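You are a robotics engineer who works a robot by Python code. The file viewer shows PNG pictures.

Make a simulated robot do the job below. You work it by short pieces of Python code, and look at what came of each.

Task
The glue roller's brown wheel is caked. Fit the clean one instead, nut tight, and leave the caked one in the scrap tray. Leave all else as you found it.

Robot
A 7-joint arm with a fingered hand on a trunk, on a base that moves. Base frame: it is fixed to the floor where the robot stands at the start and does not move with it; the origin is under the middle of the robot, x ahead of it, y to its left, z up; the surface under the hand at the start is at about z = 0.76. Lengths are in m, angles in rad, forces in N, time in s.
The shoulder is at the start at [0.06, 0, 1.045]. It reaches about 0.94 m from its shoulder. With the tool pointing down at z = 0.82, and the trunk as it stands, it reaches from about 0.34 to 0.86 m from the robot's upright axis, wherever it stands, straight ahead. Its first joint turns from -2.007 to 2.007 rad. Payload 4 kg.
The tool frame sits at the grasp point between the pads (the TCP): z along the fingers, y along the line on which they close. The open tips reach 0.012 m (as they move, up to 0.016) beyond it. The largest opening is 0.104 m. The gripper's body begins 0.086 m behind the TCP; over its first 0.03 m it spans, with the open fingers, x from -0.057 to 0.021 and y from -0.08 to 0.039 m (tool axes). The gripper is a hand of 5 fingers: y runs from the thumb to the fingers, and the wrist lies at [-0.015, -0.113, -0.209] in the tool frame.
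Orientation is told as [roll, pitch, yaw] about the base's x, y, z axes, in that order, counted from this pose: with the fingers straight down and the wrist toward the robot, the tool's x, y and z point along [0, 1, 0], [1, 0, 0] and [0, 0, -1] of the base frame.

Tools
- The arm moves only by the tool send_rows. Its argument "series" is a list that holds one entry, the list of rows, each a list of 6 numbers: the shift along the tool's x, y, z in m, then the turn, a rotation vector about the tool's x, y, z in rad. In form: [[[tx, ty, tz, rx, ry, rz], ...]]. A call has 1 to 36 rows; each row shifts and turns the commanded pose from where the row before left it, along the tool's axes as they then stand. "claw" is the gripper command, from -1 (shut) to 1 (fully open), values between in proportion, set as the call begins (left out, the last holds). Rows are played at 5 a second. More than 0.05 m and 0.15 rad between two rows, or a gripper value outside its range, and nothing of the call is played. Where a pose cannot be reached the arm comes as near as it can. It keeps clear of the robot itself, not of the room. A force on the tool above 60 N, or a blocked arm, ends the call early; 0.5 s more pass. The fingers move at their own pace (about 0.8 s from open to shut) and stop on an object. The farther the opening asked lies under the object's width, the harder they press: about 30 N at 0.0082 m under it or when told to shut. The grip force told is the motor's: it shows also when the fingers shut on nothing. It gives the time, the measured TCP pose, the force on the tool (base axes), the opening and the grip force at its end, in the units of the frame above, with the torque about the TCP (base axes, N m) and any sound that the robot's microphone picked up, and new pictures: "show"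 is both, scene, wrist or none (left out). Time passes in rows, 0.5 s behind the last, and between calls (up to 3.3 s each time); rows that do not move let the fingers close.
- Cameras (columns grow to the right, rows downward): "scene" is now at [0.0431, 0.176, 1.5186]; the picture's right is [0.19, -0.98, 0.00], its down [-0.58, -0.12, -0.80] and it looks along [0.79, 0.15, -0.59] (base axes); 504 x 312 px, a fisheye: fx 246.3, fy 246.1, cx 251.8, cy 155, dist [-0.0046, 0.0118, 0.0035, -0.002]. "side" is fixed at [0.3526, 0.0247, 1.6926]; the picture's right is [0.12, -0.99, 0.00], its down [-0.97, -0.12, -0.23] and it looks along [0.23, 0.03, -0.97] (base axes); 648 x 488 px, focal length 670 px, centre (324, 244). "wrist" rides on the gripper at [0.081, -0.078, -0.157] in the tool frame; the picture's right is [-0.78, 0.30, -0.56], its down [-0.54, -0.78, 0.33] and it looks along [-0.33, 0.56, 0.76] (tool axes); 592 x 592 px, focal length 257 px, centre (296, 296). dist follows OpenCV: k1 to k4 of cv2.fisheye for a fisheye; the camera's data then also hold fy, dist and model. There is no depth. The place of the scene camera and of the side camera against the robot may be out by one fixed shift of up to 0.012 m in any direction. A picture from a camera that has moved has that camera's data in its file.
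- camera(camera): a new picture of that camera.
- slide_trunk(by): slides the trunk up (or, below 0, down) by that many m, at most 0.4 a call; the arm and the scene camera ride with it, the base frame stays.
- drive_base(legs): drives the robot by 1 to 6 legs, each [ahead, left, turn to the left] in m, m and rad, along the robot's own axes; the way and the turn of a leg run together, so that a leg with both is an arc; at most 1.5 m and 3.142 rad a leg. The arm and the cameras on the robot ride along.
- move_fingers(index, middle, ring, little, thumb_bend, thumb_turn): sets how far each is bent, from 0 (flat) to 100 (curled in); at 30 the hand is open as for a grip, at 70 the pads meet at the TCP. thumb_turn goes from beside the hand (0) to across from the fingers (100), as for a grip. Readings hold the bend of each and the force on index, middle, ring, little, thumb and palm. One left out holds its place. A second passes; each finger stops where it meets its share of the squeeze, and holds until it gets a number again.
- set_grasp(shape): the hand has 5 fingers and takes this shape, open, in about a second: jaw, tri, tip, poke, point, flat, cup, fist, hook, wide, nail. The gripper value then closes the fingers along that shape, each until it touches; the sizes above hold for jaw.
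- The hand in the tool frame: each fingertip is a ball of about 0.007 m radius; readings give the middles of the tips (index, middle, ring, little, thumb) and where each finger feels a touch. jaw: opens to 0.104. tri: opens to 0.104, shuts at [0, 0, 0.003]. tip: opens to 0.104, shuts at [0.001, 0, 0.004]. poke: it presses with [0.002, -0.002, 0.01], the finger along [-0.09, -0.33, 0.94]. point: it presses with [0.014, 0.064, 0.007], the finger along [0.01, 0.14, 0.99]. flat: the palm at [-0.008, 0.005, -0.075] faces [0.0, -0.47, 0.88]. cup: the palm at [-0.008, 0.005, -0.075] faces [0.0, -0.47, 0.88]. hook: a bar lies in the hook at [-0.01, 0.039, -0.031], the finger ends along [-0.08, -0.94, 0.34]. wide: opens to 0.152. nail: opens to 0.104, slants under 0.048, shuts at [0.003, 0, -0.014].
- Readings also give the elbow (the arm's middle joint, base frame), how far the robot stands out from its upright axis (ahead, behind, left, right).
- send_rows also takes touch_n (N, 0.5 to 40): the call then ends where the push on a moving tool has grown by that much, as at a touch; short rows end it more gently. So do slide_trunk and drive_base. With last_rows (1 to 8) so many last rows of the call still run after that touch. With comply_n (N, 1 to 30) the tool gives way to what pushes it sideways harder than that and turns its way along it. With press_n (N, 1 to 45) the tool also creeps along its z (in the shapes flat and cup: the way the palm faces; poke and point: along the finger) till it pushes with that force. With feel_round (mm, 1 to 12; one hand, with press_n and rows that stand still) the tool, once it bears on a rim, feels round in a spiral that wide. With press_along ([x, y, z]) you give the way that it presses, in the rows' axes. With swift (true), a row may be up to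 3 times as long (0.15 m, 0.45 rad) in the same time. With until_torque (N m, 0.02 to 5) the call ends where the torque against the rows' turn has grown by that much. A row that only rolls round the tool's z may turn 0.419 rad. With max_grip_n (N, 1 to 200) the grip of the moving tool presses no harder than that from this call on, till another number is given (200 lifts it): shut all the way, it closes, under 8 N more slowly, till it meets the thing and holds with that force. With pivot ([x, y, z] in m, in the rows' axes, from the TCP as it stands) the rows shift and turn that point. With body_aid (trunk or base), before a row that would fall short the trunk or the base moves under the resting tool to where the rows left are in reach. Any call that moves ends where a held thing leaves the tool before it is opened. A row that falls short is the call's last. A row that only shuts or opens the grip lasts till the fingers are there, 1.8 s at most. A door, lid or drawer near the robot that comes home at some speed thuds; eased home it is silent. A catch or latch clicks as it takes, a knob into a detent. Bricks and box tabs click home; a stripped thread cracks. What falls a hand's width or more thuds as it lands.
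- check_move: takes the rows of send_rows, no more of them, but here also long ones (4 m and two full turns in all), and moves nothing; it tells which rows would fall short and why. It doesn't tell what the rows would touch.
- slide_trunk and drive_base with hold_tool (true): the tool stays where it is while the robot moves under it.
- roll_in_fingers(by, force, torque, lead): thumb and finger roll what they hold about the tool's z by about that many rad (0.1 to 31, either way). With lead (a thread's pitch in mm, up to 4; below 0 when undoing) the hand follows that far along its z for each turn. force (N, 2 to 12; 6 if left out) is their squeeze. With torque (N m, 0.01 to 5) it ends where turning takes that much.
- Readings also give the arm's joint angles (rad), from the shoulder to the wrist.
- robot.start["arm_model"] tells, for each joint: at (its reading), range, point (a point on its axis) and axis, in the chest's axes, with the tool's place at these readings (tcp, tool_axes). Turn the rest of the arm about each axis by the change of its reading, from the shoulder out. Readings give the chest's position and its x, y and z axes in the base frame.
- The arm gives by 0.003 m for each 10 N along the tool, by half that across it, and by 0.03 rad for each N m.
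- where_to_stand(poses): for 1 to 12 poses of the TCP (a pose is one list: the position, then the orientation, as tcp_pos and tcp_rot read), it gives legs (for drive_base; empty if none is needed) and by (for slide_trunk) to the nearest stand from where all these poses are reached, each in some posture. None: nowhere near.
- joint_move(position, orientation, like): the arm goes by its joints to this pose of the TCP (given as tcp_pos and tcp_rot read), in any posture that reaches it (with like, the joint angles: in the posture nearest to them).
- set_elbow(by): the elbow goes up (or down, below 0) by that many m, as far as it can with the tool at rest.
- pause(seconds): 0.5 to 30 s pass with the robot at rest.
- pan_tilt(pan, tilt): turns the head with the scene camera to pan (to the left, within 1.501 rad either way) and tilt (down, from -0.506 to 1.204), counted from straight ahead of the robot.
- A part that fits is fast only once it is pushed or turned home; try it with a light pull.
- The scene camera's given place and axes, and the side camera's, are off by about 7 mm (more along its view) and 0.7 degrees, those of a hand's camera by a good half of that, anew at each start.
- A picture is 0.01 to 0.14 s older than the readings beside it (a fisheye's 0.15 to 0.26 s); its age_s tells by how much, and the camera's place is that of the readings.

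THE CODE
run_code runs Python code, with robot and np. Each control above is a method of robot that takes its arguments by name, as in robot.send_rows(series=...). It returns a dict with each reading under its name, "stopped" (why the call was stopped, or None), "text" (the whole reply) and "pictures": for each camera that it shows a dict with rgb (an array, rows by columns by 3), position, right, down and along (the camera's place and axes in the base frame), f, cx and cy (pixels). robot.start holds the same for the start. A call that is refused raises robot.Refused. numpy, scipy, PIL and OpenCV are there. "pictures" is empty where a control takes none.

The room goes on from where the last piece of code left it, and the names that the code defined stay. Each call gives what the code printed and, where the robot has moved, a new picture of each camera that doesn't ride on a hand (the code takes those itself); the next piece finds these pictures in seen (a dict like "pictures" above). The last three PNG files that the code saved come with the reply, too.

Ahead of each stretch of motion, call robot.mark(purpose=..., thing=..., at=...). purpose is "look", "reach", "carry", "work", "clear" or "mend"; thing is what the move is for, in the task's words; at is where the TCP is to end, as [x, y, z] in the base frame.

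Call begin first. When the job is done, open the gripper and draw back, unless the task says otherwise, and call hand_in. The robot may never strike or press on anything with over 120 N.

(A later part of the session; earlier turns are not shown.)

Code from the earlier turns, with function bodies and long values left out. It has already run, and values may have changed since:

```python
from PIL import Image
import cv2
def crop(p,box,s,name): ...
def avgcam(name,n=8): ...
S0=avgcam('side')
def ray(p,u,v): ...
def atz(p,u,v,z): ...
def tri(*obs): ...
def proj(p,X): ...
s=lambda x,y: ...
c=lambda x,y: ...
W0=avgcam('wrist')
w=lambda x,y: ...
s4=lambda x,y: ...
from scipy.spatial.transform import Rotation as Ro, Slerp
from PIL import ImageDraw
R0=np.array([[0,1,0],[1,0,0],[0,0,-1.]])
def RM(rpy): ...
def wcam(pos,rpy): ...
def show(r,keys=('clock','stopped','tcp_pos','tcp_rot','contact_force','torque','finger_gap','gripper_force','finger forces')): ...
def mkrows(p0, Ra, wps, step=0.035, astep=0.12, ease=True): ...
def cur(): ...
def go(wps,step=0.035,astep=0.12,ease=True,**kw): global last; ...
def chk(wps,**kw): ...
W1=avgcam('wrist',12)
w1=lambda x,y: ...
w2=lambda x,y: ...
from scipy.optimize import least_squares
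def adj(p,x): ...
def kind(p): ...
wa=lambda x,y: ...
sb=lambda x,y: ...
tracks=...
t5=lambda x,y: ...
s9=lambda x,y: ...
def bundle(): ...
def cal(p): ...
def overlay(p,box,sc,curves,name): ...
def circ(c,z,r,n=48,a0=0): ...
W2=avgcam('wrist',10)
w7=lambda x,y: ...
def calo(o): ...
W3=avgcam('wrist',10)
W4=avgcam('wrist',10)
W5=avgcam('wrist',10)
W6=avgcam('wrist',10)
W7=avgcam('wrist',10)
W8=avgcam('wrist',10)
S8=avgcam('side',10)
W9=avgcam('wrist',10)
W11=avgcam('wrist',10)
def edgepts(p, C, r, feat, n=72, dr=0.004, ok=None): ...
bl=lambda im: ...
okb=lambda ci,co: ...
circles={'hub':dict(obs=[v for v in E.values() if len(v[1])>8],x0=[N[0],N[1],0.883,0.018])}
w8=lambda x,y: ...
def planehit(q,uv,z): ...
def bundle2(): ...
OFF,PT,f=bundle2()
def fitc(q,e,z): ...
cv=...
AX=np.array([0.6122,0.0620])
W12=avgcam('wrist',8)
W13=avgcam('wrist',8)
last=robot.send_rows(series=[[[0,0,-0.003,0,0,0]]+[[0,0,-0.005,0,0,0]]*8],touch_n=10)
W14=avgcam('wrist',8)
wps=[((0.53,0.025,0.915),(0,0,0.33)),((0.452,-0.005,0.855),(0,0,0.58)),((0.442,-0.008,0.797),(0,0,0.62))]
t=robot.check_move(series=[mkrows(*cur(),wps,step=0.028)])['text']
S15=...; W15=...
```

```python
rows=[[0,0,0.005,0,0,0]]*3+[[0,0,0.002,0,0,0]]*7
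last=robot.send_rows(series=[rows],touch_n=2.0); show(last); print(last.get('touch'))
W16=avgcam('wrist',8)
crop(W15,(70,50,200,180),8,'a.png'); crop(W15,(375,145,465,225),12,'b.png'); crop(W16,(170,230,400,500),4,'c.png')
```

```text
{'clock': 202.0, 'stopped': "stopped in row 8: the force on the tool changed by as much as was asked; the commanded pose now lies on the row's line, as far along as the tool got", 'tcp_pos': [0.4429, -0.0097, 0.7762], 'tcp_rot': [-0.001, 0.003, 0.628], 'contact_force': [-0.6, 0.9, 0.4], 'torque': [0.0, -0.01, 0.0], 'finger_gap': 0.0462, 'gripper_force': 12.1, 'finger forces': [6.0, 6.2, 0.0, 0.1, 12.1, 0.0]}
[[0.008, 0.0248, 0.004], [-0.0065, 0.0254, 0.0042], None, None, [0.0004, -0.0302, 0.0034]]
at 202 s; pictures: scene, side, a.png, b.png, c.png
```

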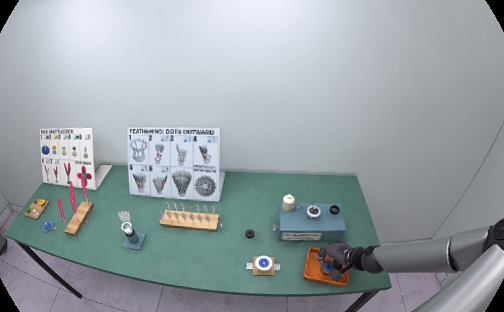

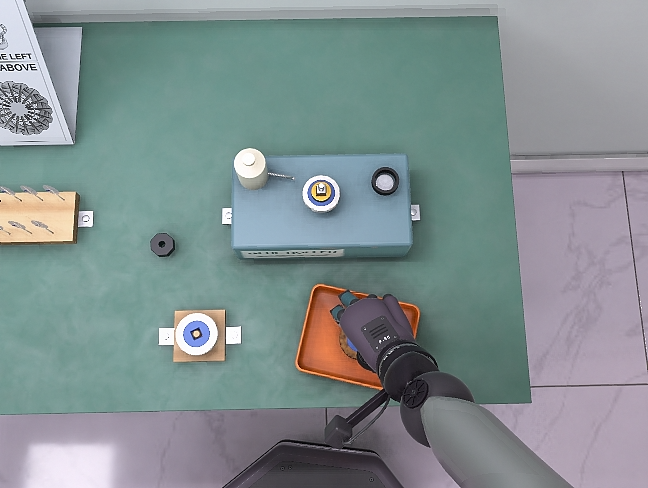

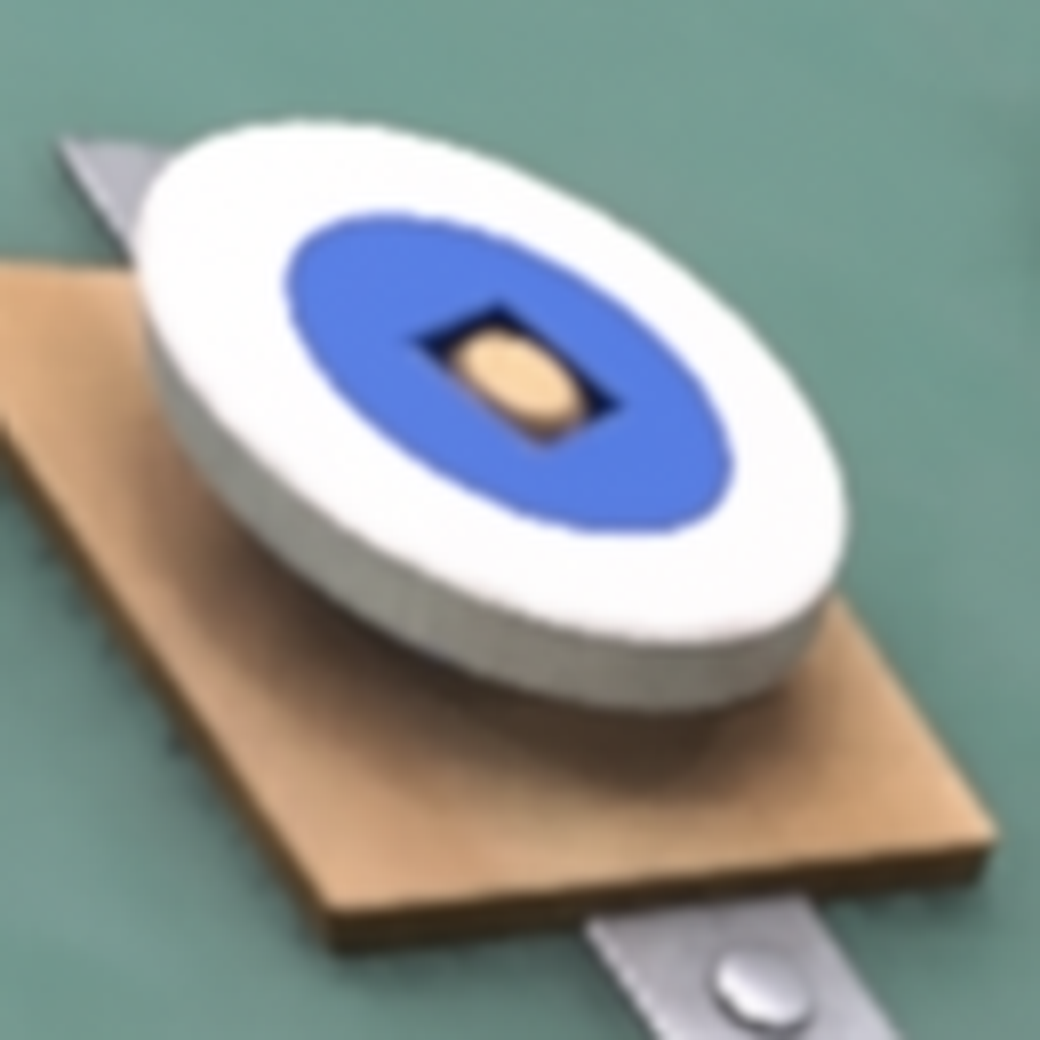

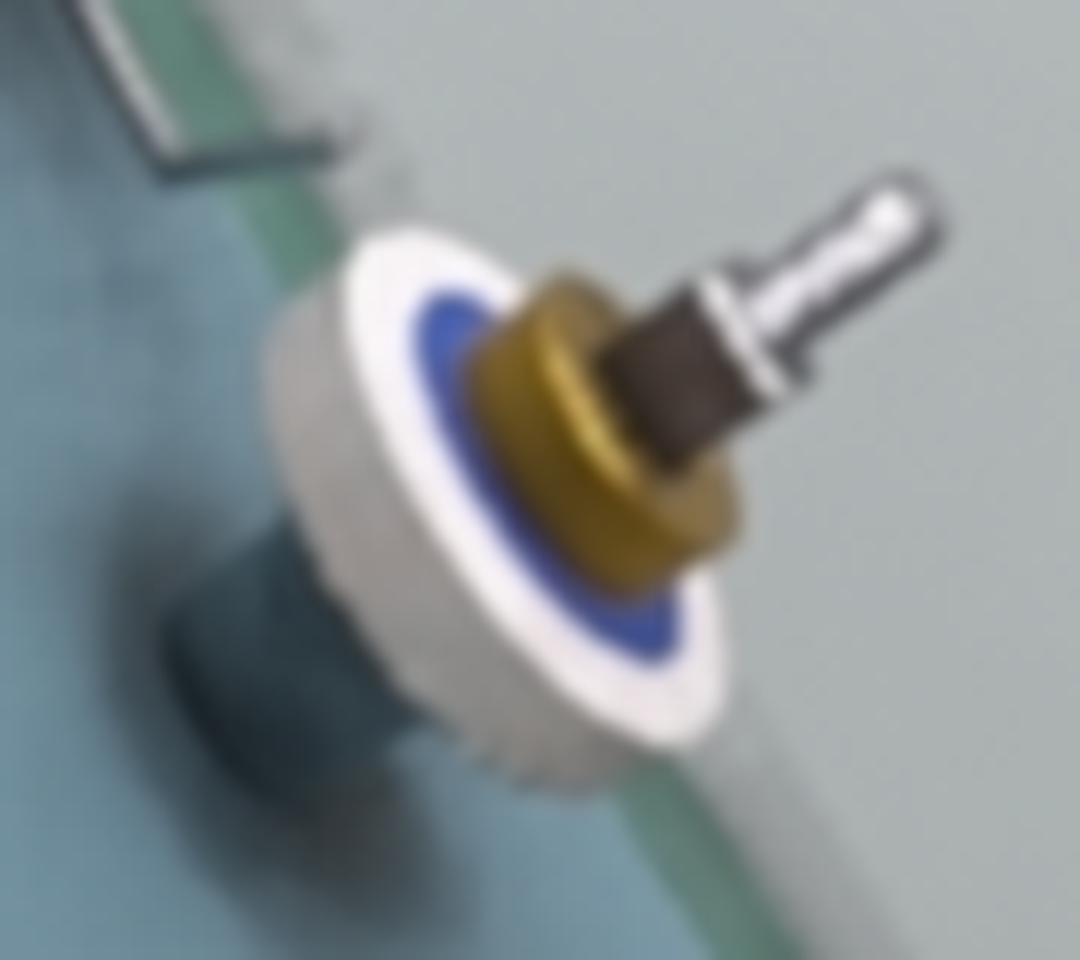

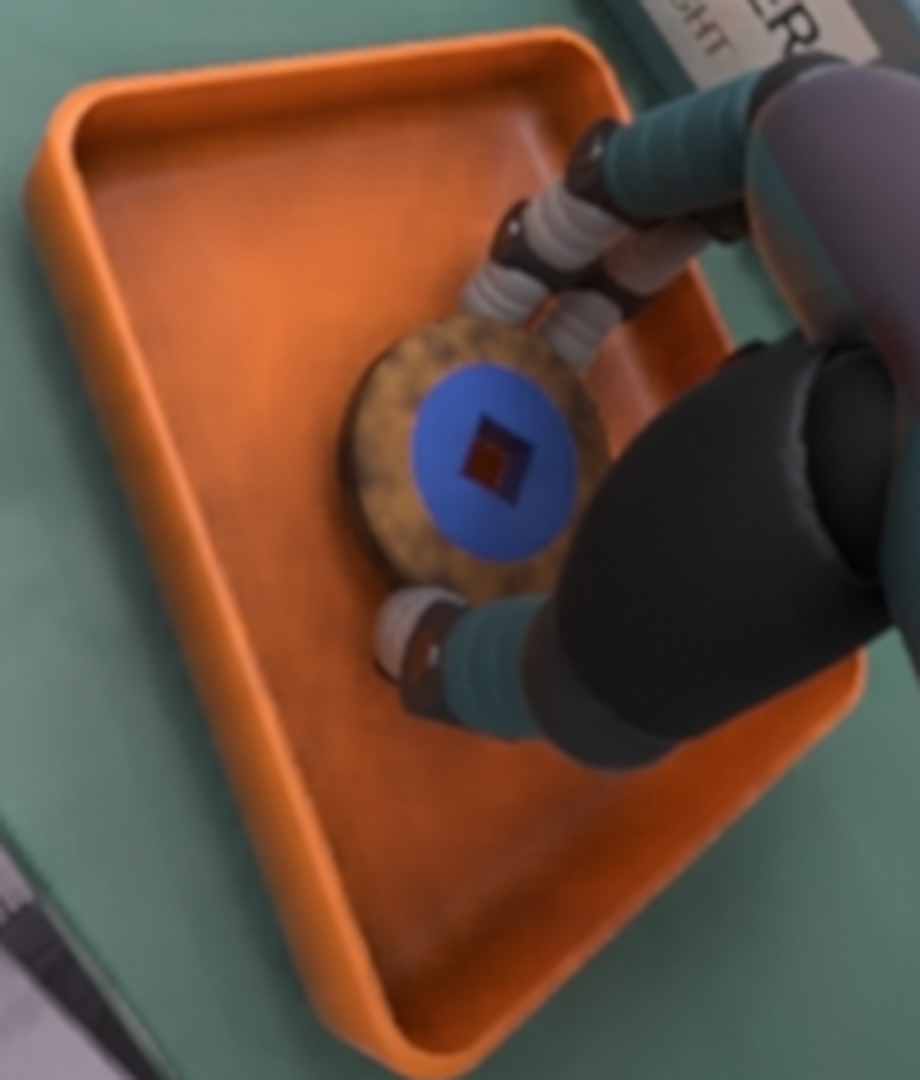

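```python
okw=lambda ci,co: ci[2]-ci[0]>45 and abs(co[0]-co[2])<25 and co.mean()>140
Cc=PT['clean']; E2={}
gr=lambda im:im[...,0]
for nm,pic in dict(W0=W0,W8=W8,W9=W9,W15=W15,W16=W16,S0=S0,S15=S15).items():
    e=edgepts(pic,Cc,0.018,gr,ok=okw,dr=0.005); E2[nm]=(pic,e); print(nm,len(e))
circles['cl']=dict(obs=[v for v in E2.values() if len(v[1])>8],x0=[Cc[0],Cc[1],Cc[2],0.018])
wA=lambda x,y:(W15,70+x/8-.5,50+y/8-.5)
tracks['st3'].append(wA(330,912)); tracks['st1'].append(wA(998,836)); tracks['bolt2'].append(wA(765,985)); tracks['bot'].append((W15,832/2-.5,144/2-.5))
OFF,PT,f=bundle2(); print(OFF); print(PT['cl'],PT['hub'],PT['nut'])
CL=PT['cl']
for nm,(q,e) in E2.items():
    if len(e)>8: print(nm,fitc(q,e,CL[2]))
def rect(p,C,z,half=0.032,ppm=16000,yaw=0):
    n=int(2*half*ppm); g=(np.arange(n)+.5)/ppm-half; q=cal(p)
    a,b=np.meshgrid(-g,-g,indexing='ij')  # up = ahead, left = left
    X=np.stack([C[0]+a*np.cos(yaw)-b*np.sin(yaw),C[1]+a*np.sin(yaw)+b*np.cos(yaw),np.full_like(a,z)],-1)-q['position']
    u=q['cx']+q['f']*(X@q['right'])/(X@q['along']); v=q['cy']+q['f']*(X@q['down'])/(X@q['along'])
    return cv2.remap(p['rgb'],u.astype(np.float32),v.astype(np.float32),cv2.INTER_CUBIC)
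def grid(ims,name,k=2):
    h,w_=ims[0].shape[:2]; out=Image.new('RGB',(w_*k,h*((len(ims)+k-1)//k)))
    for i,m in enumerate(ims):
        im=Image.fromarray(m); d=ImageDraw.Draw(im)
        for s_ in(-1,1):
            o=s_*0.0062*w_/0.036
            d.line([(w_/2+o,0),(w_/2+o,h)],fill='red'); d.line([(0,h/2+o),(w_,h/2+o)],fill='red')
        out.paste(im,(w_*(i%k),h*(i//k)))
    out.save(name)
grid([rect(q,CL,CL[2],0.018,15000,0.515) for q in (W15,W16,S15,W0)],'a.png')
grid([rect(q,PT['hub'],PT['hub'][2],0.018,15000,0.137) for q in (W7,W11,W13,S8)],'b.png')
```

```text
W0 72
W8 35
W9 19
W15 72
W16 72
S0 72
S15 72
{'side': array([-0.00814585,  0.00211239,  0.00320515,  0.00442184,  0.00774403,
        0.00140775]), 'wrist': array([ 0.00248347,  0.00189137,  0.00230578,  0.00216861, -0.00544618,
        0.0081208 ])}
[0.421  0.2062 0.7905 0.0176] [0.6122 0.062  0.8843 0.0179] [0.612  0.0623 0.9031]
W0 [0.4221 0.2057 0.0172]
W8 [0.4212 0.2063 0.0176]
W9 [0.4207 0.206  0.0175]
W15 [0.4199 0.2054 0.0174]
W16 [0.4224 0.2063 0.0176]
S0 [0.421  0.2063 0.0179]
S15 [0.421  0.2063 0.0178]
at 202 s; pictures: a.png, b.png
```

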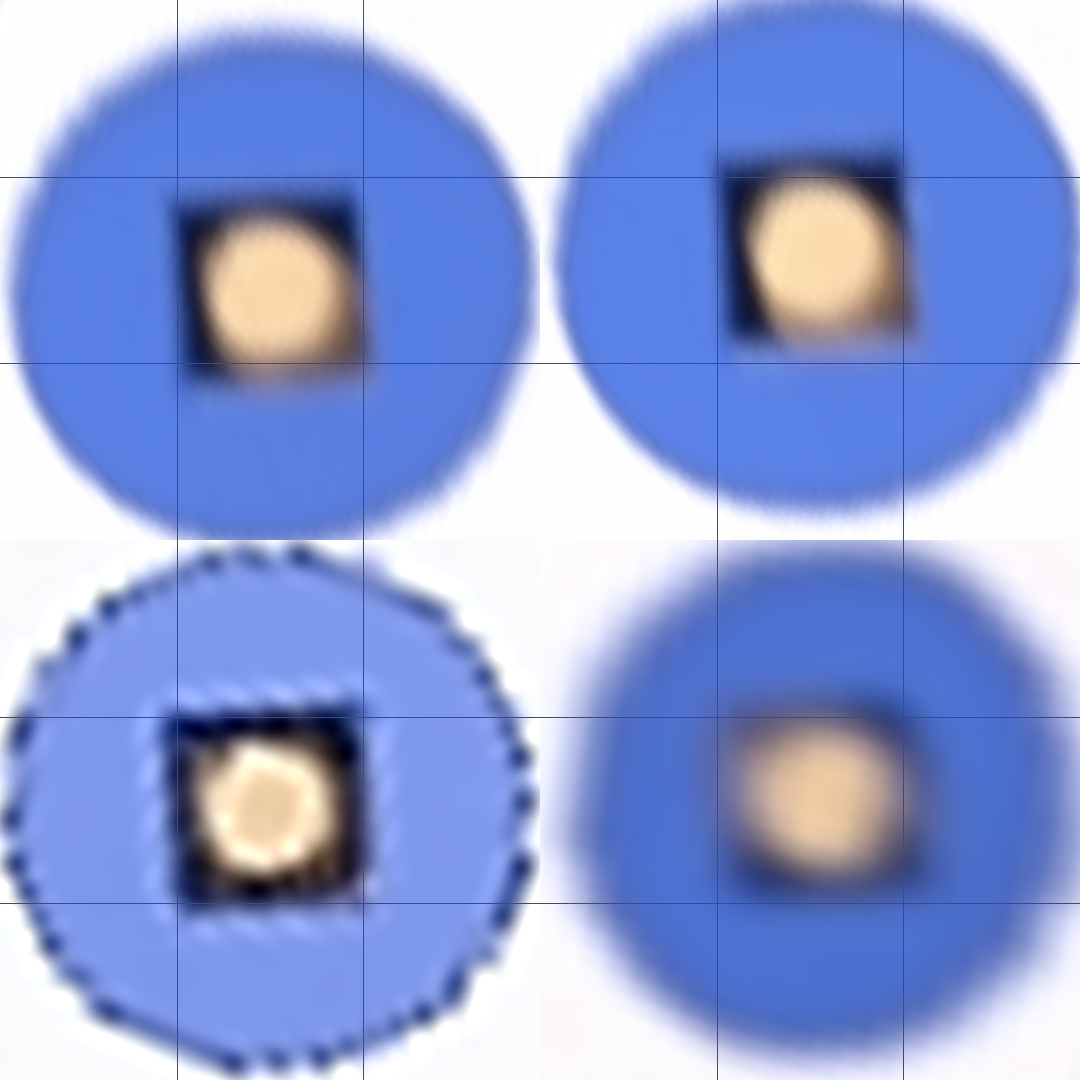

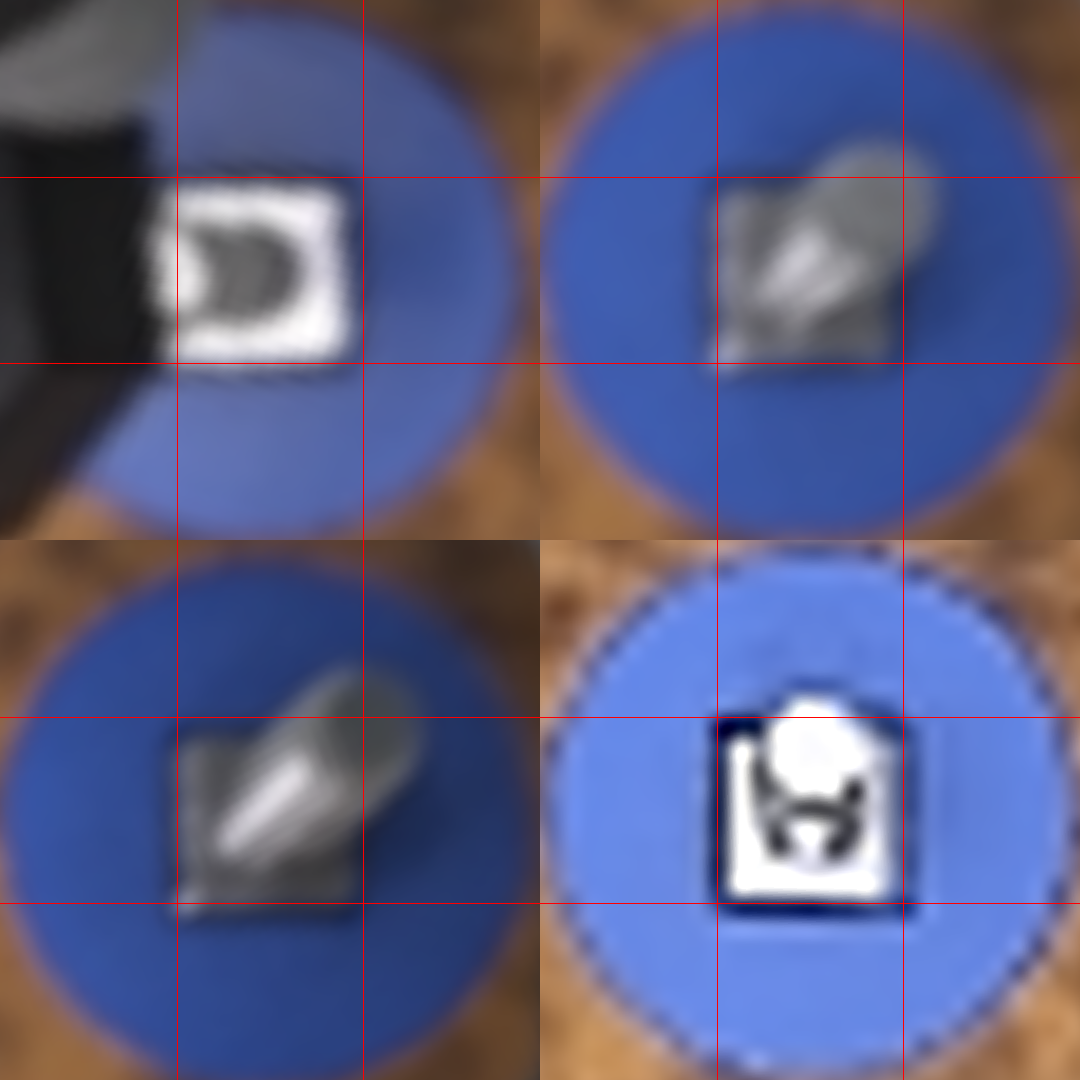

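```python
robot.mark(purpose="clear",thing="caked brown wheel",at=[0.443,-0.01,0.81])
last=robot.send_rows(series=[[[0,0,0,0,0,0],[0,0,-0.001,0,0,0],[0,0,-0.003,0,0,0],[0,0,-0.012,0,0,0],[0,0,-0.018,0,0,0]]],claw=0.25); show(last)
robot.mark(purpose="reach",thing="clean wheel",at=[0.4222,0.207,0.789])
go([((0.44,0.03,0.845),(0,0,0.62)),((0.426,0.17,0.848),(0,0,0.6)),((0.4222,0.207,0.82),(0,0,0.596))],claw=0.45,step=0.03); print(last['joint angles'],last['elbow'])
W17=avgcam('wrist',8)
e=edgepts(W17,CL,0.018,gr,ok=okw,dr=0.005); print(len(e),fitc(W17,e,CL[2]))
crop(W17,(200,260,375,420),6,'a.png'); grid([rect(W17,fitc(W17,e,CL[2]),CL[2],0.018,25000,0.585)],'b.png',1)
```

```text
{'clock': 204.1, 'stopped': None, 'tcp_pos': [0.4392, -0.0107, 0.8114], 'tcp_rot': [-0.003, 0.004, 0.625], 'contact_force': [0.7, -0.5, -0.6], 'torque': [0.04, 0.02, 0.02], 'finger_gap': 0.066, 'gripper_force': 0.0, 'finger forces': [0.0, 0.0, 0.0, 0.1, 0.1, 0.0]}
{'clock': 206.7, 'stopped': None, 'tcp_pos': [0.425, 0.2075, 0.8178], 'tcp_rot': [-0.006, 0.001, 0.599], 'contact_force': [0.1, 0.4, -0.3], 'torque': [0.01, -0.02, -0.01], 'finger_gap': 0.0758, 'gripper_force': 0.1, 'finger forces': [0.1, 0.0, 0.1, 0.0, 0.0, 0.0]}
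[0.08, 0.595, 0.59, 2.231, 0.569, -0.29, -0.881] [0.2539, -0.0144, 1.3343]
72 [0.4203 0.2066 0.0175]
at 207 s; pictures: scene, side, a.png, b.png
```

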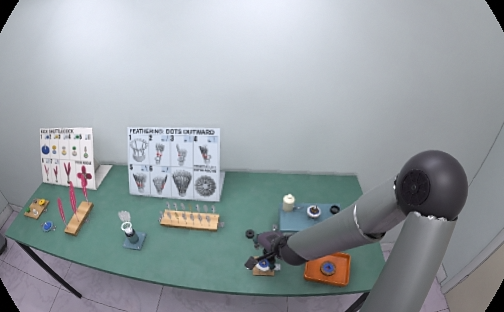

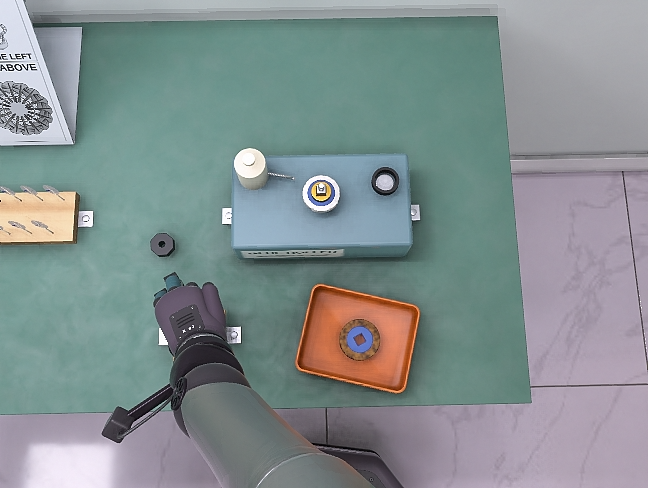

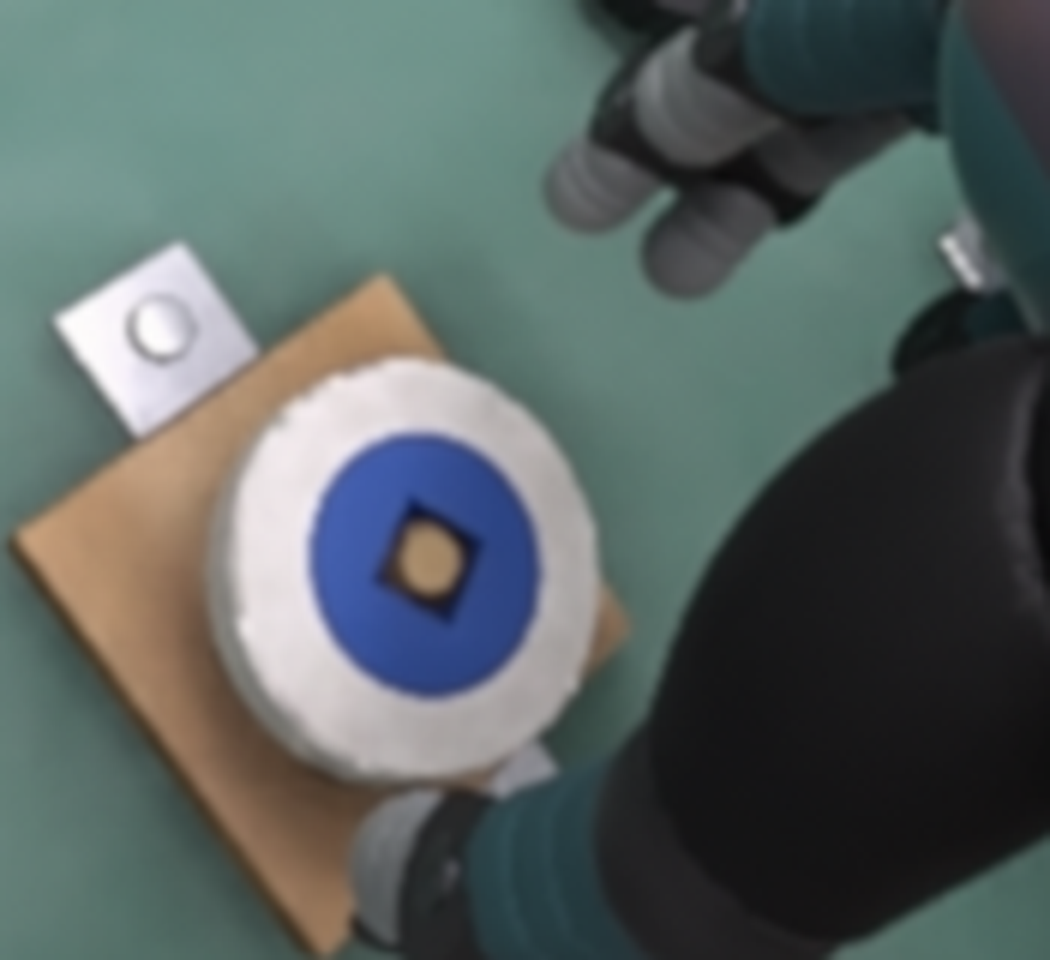

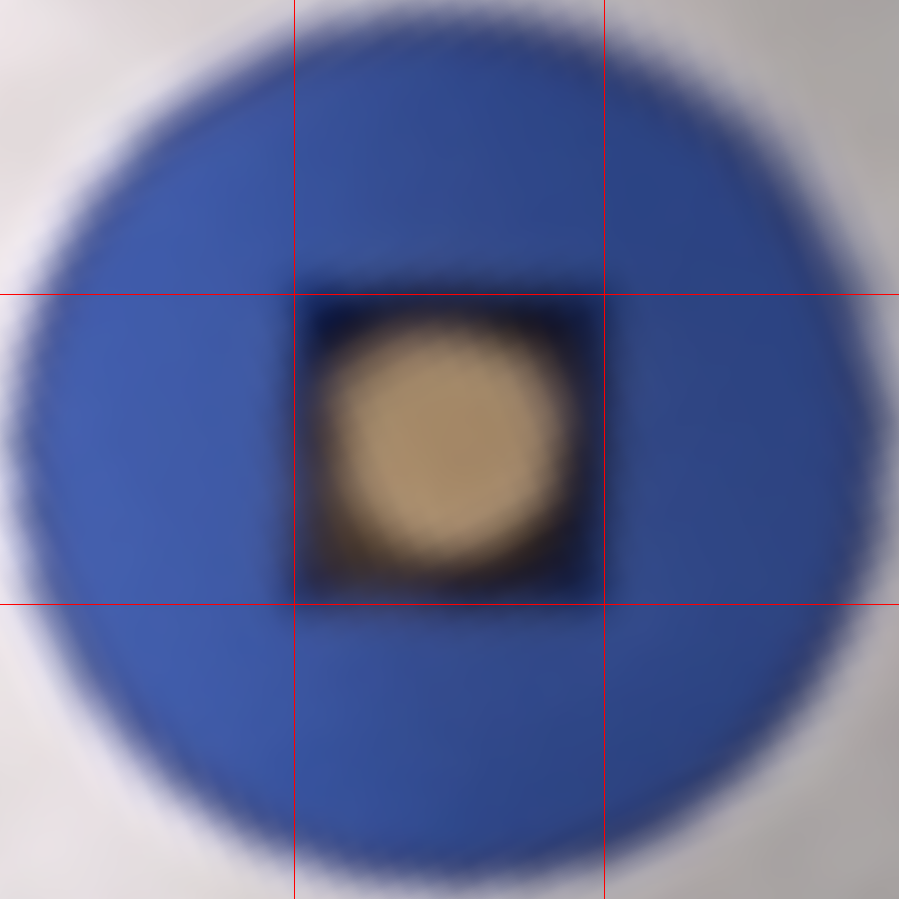

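```python
def Aof(q):
    U,_,Vt=np.linalg.svd(np.array([q['right'],q['down'],q['along']]).T); return U@Vt
samples=[(W0,[0.5119,0.4254,1.0343],[0.001,-0.001,0.001]),(W1,[0.4985,0.0742,0.9341],[0,-0.376,-0.004]),(W2,[0.6122,0.0617,0.9319],[-0.001,-0.005,-0.265]),(W3,[0.613,0.0625,0.8995],[0.002,0.004,-0.276]),
(W4,[0.6121,0.0595,0.9],[0.004,0.003,-0.29]),(W5,[0.6129,0.0618,0.9041],[0.005,-0.003,2.503]),(W6,[0.6129,0.0618,0.9129],[-0.002,0,2.506]),(W7,[0.6137,0.0618,0.9351],[-0.002,0,2.506]),(W8,[0.5396,0.2759,0.8016],[0.004,0,0.148]),(W9,[0.5409,0.2747,0.7788],[0.002,0,0.148]),
(W11,[0.612,0.0635,0.9252],[0.002,0,0.148]),(W13,[0.6134,0.0626,0.8828],[0.002,0,0.148]),(W14,[0.6148,0.0633,0.9242],[0.002,0,0.148]),(W15,[0.4431,-0.0118,0.7973],[0,0.003,0.628]),(W16,[0.4429,-0.0097,0.7762],[-0.001,0.003,0.628]),(W17,last['tcp_pos'],last['tcp_rot'])]
camR=Ro.from_matrix([RM(r_).T@Aof(q) for q,p_,r_ in samples]).mean().as_matrix()
cs=np.array([(Aof(q)@camR.T).T@(q['position']-np.array(p_)) for q,p_,r_ in samples]); camp=cs.mean(0); print(camp,cs.std(0))
def toolpose(q):
    Rt=Aof(q)@camR.T; return q['position']-Rt@camp,Rt
def rpy(Rt): return Ro.from_matrix(Rt@R0.T).as_euler('xyz').round(4)
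for q in (W12,W13,W14,W17): pt,Rt=toolpose(q); print(pt.round(4),rpy(Rt))
print(robot.check_move(series=[[[0,0,0,0,0,0]]])['text'],last['fingertips'])
e=edgepts(W13,PT['hub'],0.018,bl,ok=okb); c13=fitc(W13,e,PT['hub'][2]); pt,Rt=toolpose(W13); rel13=Rt.T@(np.r_[c13[:2],PT['hub'][2]]-pt); print('caked rel',c13,rel13)
```

```text
[ 0.08190431 -0.07812739 -0.15762025] [0.00089228 0.00097418 0.00080735]
[0.6143 0.0622 0.881 ] [ 0.0028 -0.      0.1489]
[0.6141 0.0626 0.881 ] [0.0027 0.0002 0.1488]
[0.6169 0.0624 0.9248] [0.002  0.0002 0.1494]
[0.4246 0.2079 0.8184] [-0.006   0.0015  0.5984]
every row is in reach
fingertips at the last pose, as now bent (base frame): [[0.456, 0.24, 0.815], [0.466, 0.226, 0.815], [0.433, 0.183, 0.873], [0.438, 0.173, 0.881], [0.387, 0.182, 0.815]] [[0.0091, 0.0437, 0.0041], [-0.0076, 0.044, 0.0036], [-0.0251, -0.0071, -0.0547], [-0.036, -0.0079, -0.0623], [-0.0005, -0.0465, 0.003]]
caked rel [0.6112 0.0621 0.0178] [-6.05676992e-05 -2.95938918e-03 -3.25736545e-03]
at 207 s; pictures: scene, side
```

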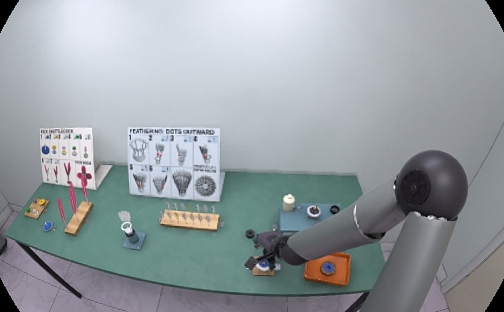

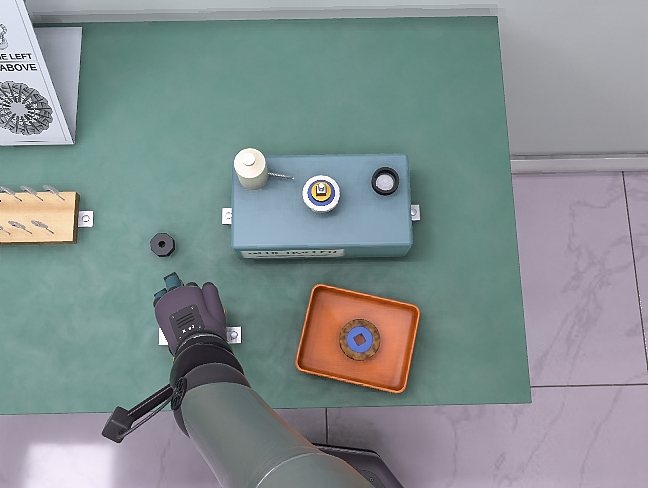

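```python
def fuse(q):
    global last
    pt,Rt=toolpose(q); last=dict(last); last['tcp_pos']=list((np.array(last['tcp_pos'])+pt)/2); last['tcp_rot']=list((np.array(last['tcp_rot'])+rpy(Rt))/2); print('fused',np.round(last['tcp_pos'],4),np.round(last['tcp_rot'],4))
fuse(W17)
go([((0.4222,0.2075,0.7888),(0,0,0.592))],step=0.01)
W18=avgcam('wrist',8); fuse(W18)
e=edgepts(W18,CL,0.018,gr,ok=okw,dr=0.005); c_=fitc(W18,e,CL[2]); pt,Rt=toolpose(W18); rel=Rt.T@(np.r_[c_[:2],CL[2]]-pt); print(len(e),c_,rel)
if abs(rel[0])<0.002 and abs(rel[1]+0.002)<0.003:
    last=robot.send_rows(series=[[[0,0,0,0,0,0]]*2],claw=-1,max_grip_n=12); show(last); print(last['fingertips'],last.get('touch'))
W19=avgcam('wrist',8)
crop(W19,(225,260,375,410),7,'a.png')
```

```text
fused [0.4248 0.2077 0.8181] [-0.006   0.0012  0.5987]
{'clock': 207.9, 'stopped': None, 'tcp_pos': [0.4218, 0.2083, 0.7887], 'tcp_rot': [0.005, -0.001, 0.589], 'contact_force': [-0.5, 0.7, 0.2], 'torque': [-0.01, -0.03, -0.01], 'finger_gap': 0.0758, 'gripper_force': 0.1, 'finger forces': [0.0, 0.0, 0.1, 0.1, 0.1, 0.0]}
fused [0.4227 0.2088 0.789 ] [ 0.0048 -0.0016  0.5888]
53 [0.4216 0.2071 0.0176] [-0.00070162 -0.00279927 -0.00123206]
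{'clock': 209.7, 'stopped': None, 'tcp_pos': [0.4218, 0.2084, 0.7888], 'tcp_rot': [0.005, -0.001, 0.589], 'contact_force': [-0.4, -0.3, -0.6], 'torque': [0.01, 0.0, 0.04], 'finger_gap': 0.0494, 'gripper_force': 11.7, 'finger forces': [2.4, 2.2, 0.0, 0.0, 4.5, 0.1]}
[[0.0091, 0.0277, 0.0039], [-0.0076, 0.0289, 0.0038], [-0.0248, -0.0066, -0.0555], [-0.0373, -0.008, -0.0631], [-0.0005, -0.0369, 0.0036]] [[0.007, 0.0227, 0.004], [-0.0071, 0.0242, 0.0039], None, None, [-0.0001, -0.0312, 0.0026]]
at 210 s; pictures: scene, side, a.png
```

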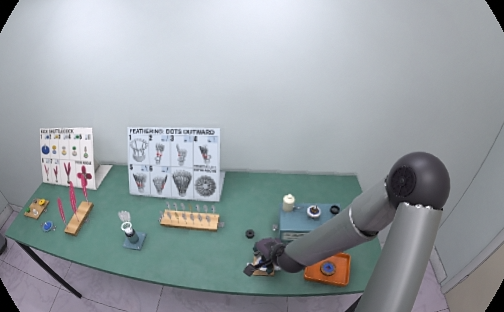

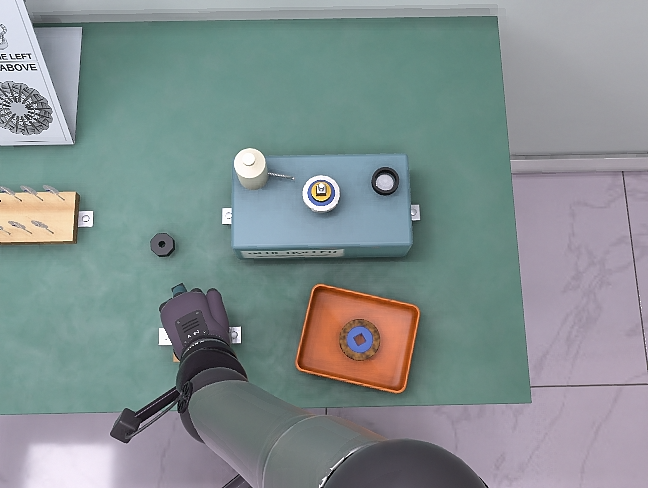

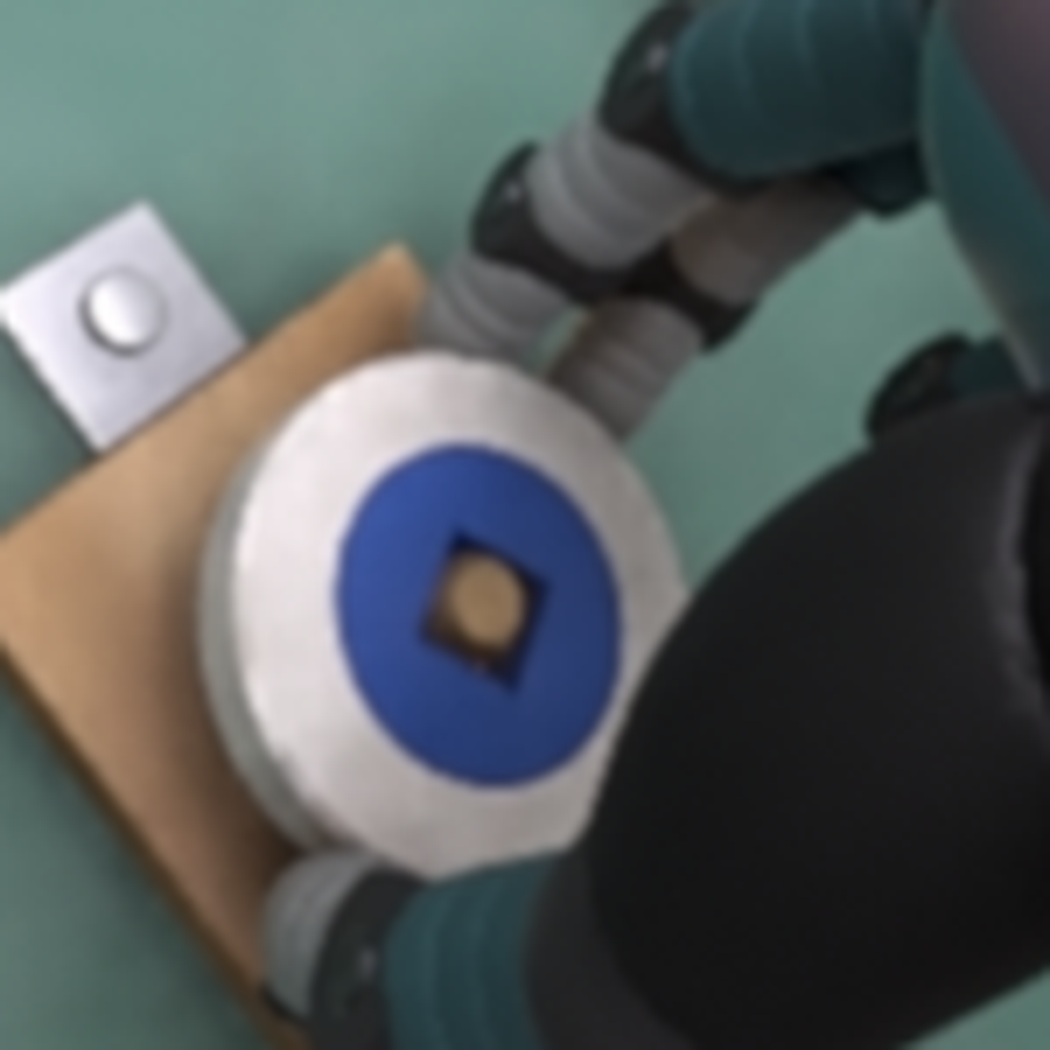

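```python
fuse(W19)
robot.mark(purpose="carry",thing="clean wheel",at=[0.6148,0.0625,0.92])
p,R=cur()
r1=[[0,0,-0.002,0,0,0],[0,0,-0.005,0,0,0],[0,0,-0.009,0,0,0],[0,0,-0.014,0,0,0]]
pa=p+R@np.array([0,0,-0.03])
r2=mkrows(pa,R,[((0.447,0.187,0.885),(0,0,0.52)),((0.54,0.105,0.935),(0,0,0.28)),((0.6148,0.0625,0.92),(0,0,0.148))],step=0.028)
t=robot.check_move(series=[r1+r2])['text']; print(t)
if t.startswith('every row'):
    last=robot.send_rows(series=[r1+r2]); show(last); print(last['fingertips'],last.get('touch'),last['joint angles'])
    W20=avgcam('wrist',12); fuse(W20)
    crop(W20,(200,260,375,420),6,'a.png'); crop(W14,(200,260,375,420),6,'b.png')
```

```text
fused [0.4227 0.2088 0.7891] [ 0.0046 -0.0018  0.5888]
every row is in reach
fingertips at the last pose, as now bent (base frame): [[0.641, 0.074, 0.917], [0.644, 0.057, 0.917], [0.611, 0.035, 0.976], [0.612, 0.023, 0.983], [0.578, 0.055, 0.917]]
{'clock': 213.8, 'stopped': None, 'tcp_pos': [0.6152, 0.0612, 0.9194], 'tcp_rot': [0.0, 0.001, 0.152], 'contact_force': [0.3, -0.9, -0.7], 'torque': [0.02, 0.0, -0.02], 'finger_gap': 0.0466, 'gripper_force': 11.7, 'finger forces': [6.4, 5.5, 0.1, 0.1, 12.0, 0.0]}
[[0.0092, 0.0272, 0.0038], [-0.0094, 0.0292, 0.0039], [-0.0249, -0.005, -0.0651], [-0.0367, -0.006, -0.0696], [0.0, -0.0366, 0.003]] [[0.0076, 0.023, 0.0038], [-0.0071, 0.0245, 0.0042], None, None, [0.0003, -0.0311, 0.0032]] [-0.265, 0.527, -0.257, 1.737, 0.62, 0.29, -0.611]
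fused [0.6152 0.0617 0.9198] [-0.0008  0.0006  0.1516]
at 214 s; pictures: scene, side, a.png, b.png
```

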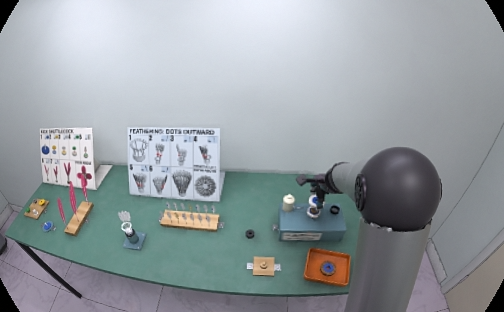

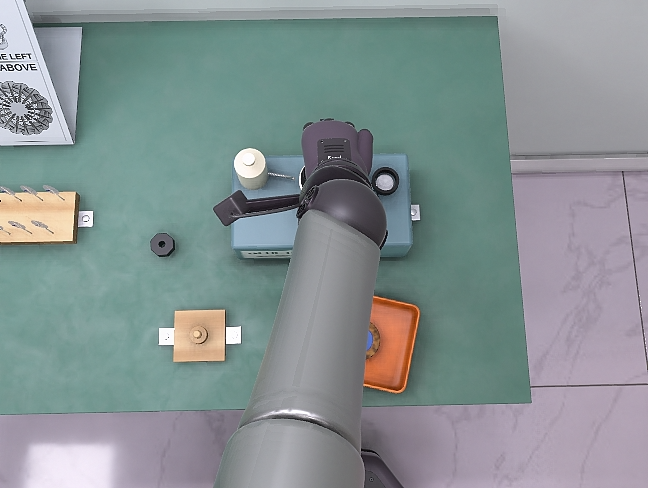

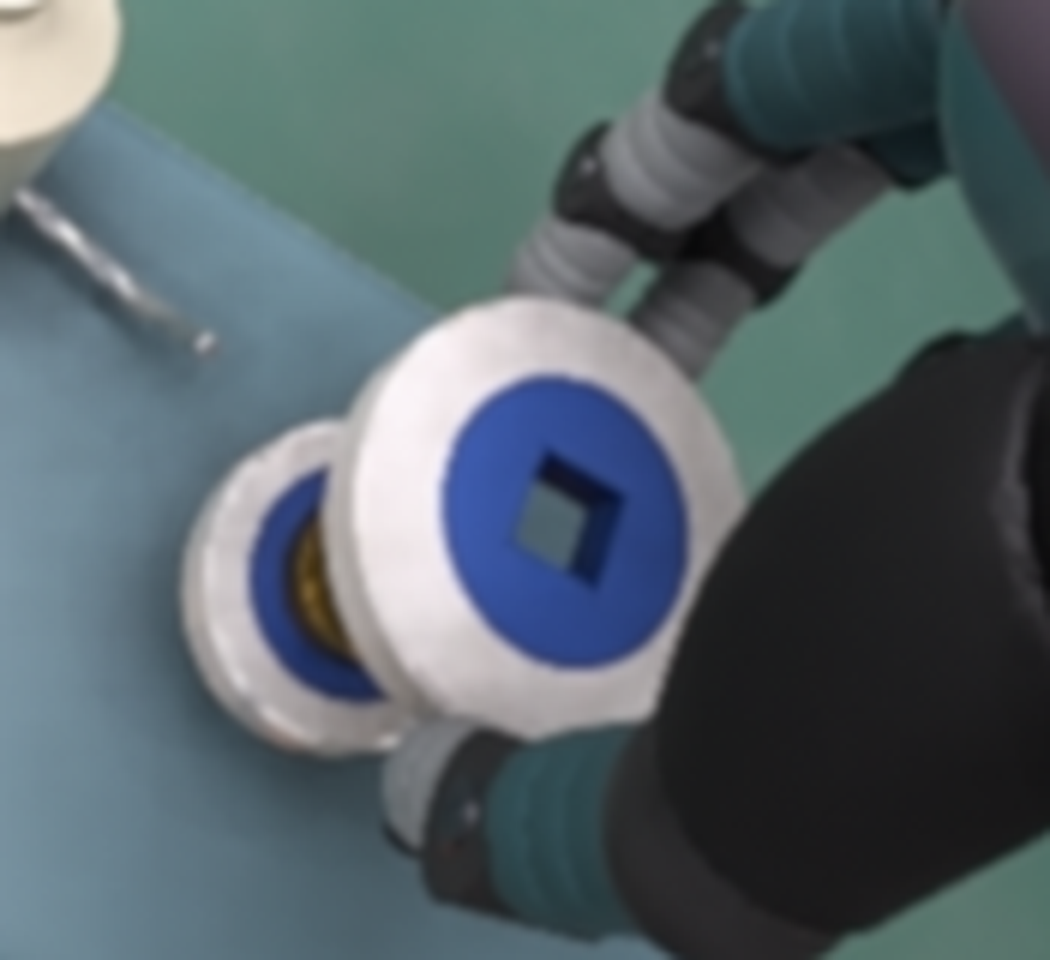

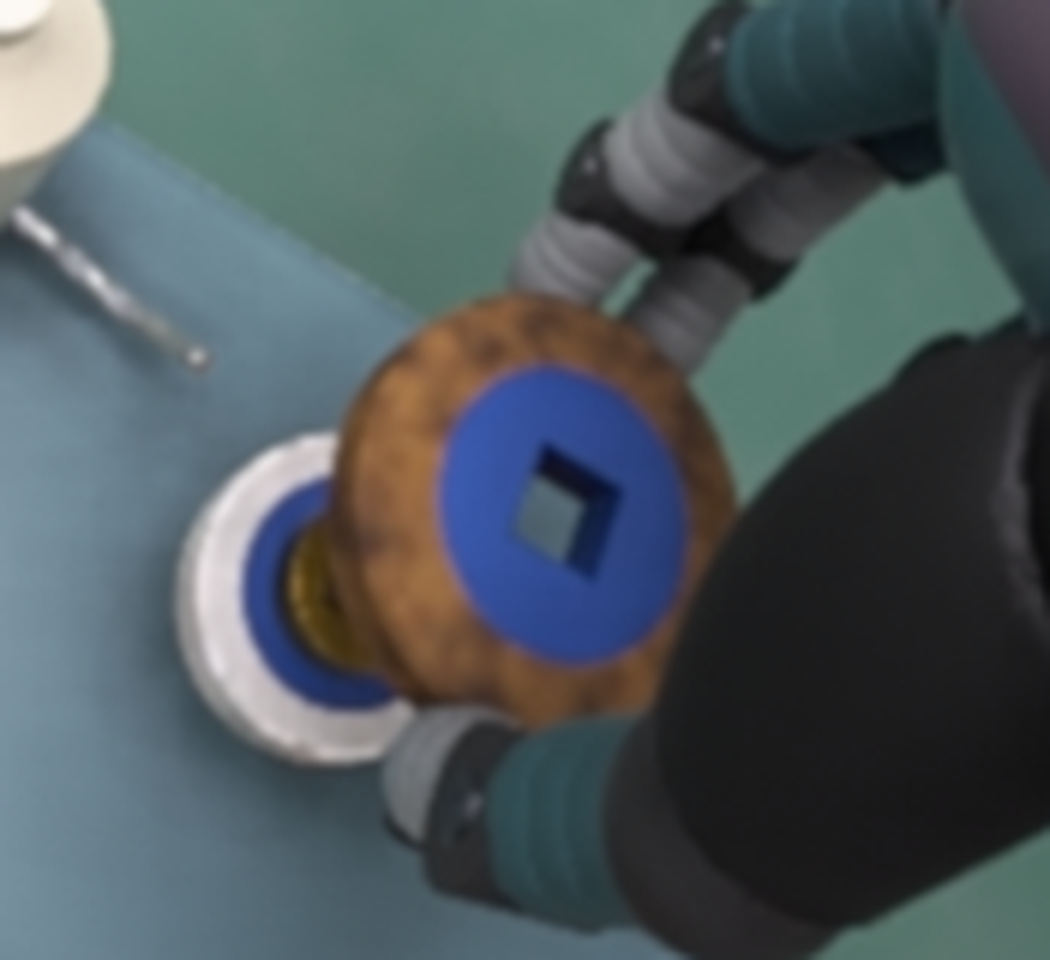

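```python
E3={}
for nm,pic in dict(W14=W14,W15=W15,W16=W16,W20=W20,S15=S15).items():
    e=edgepts(pic,[AX[0],AX[1],0.867],0.0178,gr,ok=lambda ci,co: ci[2]-ci[0]>35 and abs(co[0]-co[2])<25 and co.mean()>140,dr=0.003); E3[nm]=(pic,e); print(nm,len(e))
def fit3(obs,x0):
    def res(c):
        r=[]
        for q,e in obs:
            H,t=planehit(cal(q),e,c[2]); r+=list((np.hypot(H[:,0]-c[0],H[:,1]-c[1])-c[3])/t*q['f'])
        return r
    return least_squares(res,x0,loss='soft_l1',x_scale=0.01).x.round(4)
LW=fit3([v for v in E3.values() if len(v[1])>5],[AX[0],AX[1],0.867,0.0178]); print('lower hub',LW)
def fitc_r(q,e,z,r):
    H,_=planehit(cal(q),e,z)
    return least_squares(lambda c:np.hypot(H[:,0]-c[0],H[:,1]-c[1])-r,AX,loss='soft_l1',f_scale=0.0003).x.round(4)
for nm in ('W14','W20','S15'): print(nm,fitc_r(*E3[nm],LW[2],0.0177))
def inhand(q,feat,ok,zt_=-0.002):
    pt,Rt=toolpose(q); C=pt+Rt@np.array([0,-0.003,zt_]); e=edgepts(q,C,0.0178,feat,ok=ok); c=fitc(q,e,C[2]); return c,Rt.T@(np.r_[c[:2],C[2]]-pt),C[2]
c20=inhand(W20,gr,okw); c14=inhand(W14,bl,okb); c13_=inhand(W13,bl,okb); c19=inhand(W19,gr,okw); print(c20,c14,c13_,c19,sep='\n')
grid([rect(W20,c20[0],c20[2],0.018,15000,0.137),rect(W14,c14[0],c14[2],0.018,15000,0.137),rect(W13,c13_[0],c13_[2],0.018,15000,0.137),rect(S15,AX,0.883,0.018,15000,0.137)],'a.png')
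```

```text
W14 23
W15 16
W16 46
W20 29
S15 50
lower hub [0.613  0.0616 0.8667 0.0175]
W14 [0.6146 0.0612]
W20 [0.6134 0.0618]
S15 [0.6119 0.0618]
(array([0.6127, 0.0605, 0.0177]), array([-0.00126836, -0.00262535, -0.00199795]), np.float64(0.922108838237092))
(array([0.615 , 0.0615, 0.0178]), array([-0.00056031, -0.00197266, -0.00200138]), np.float64(0.9267958697378949))
(array([0.6119, 0.0616, 0.0179]), array([-0.00066227, -0.00234103, -0.00200193]), np.float64(0.8830428119707646))
(array([0.421 , 0.2065, 0.0176]), array([-0.00087505, -0.00360652, -0.00200524]), np.float64(0.7914228679334631))
at 214 s; pictures: a.png
```

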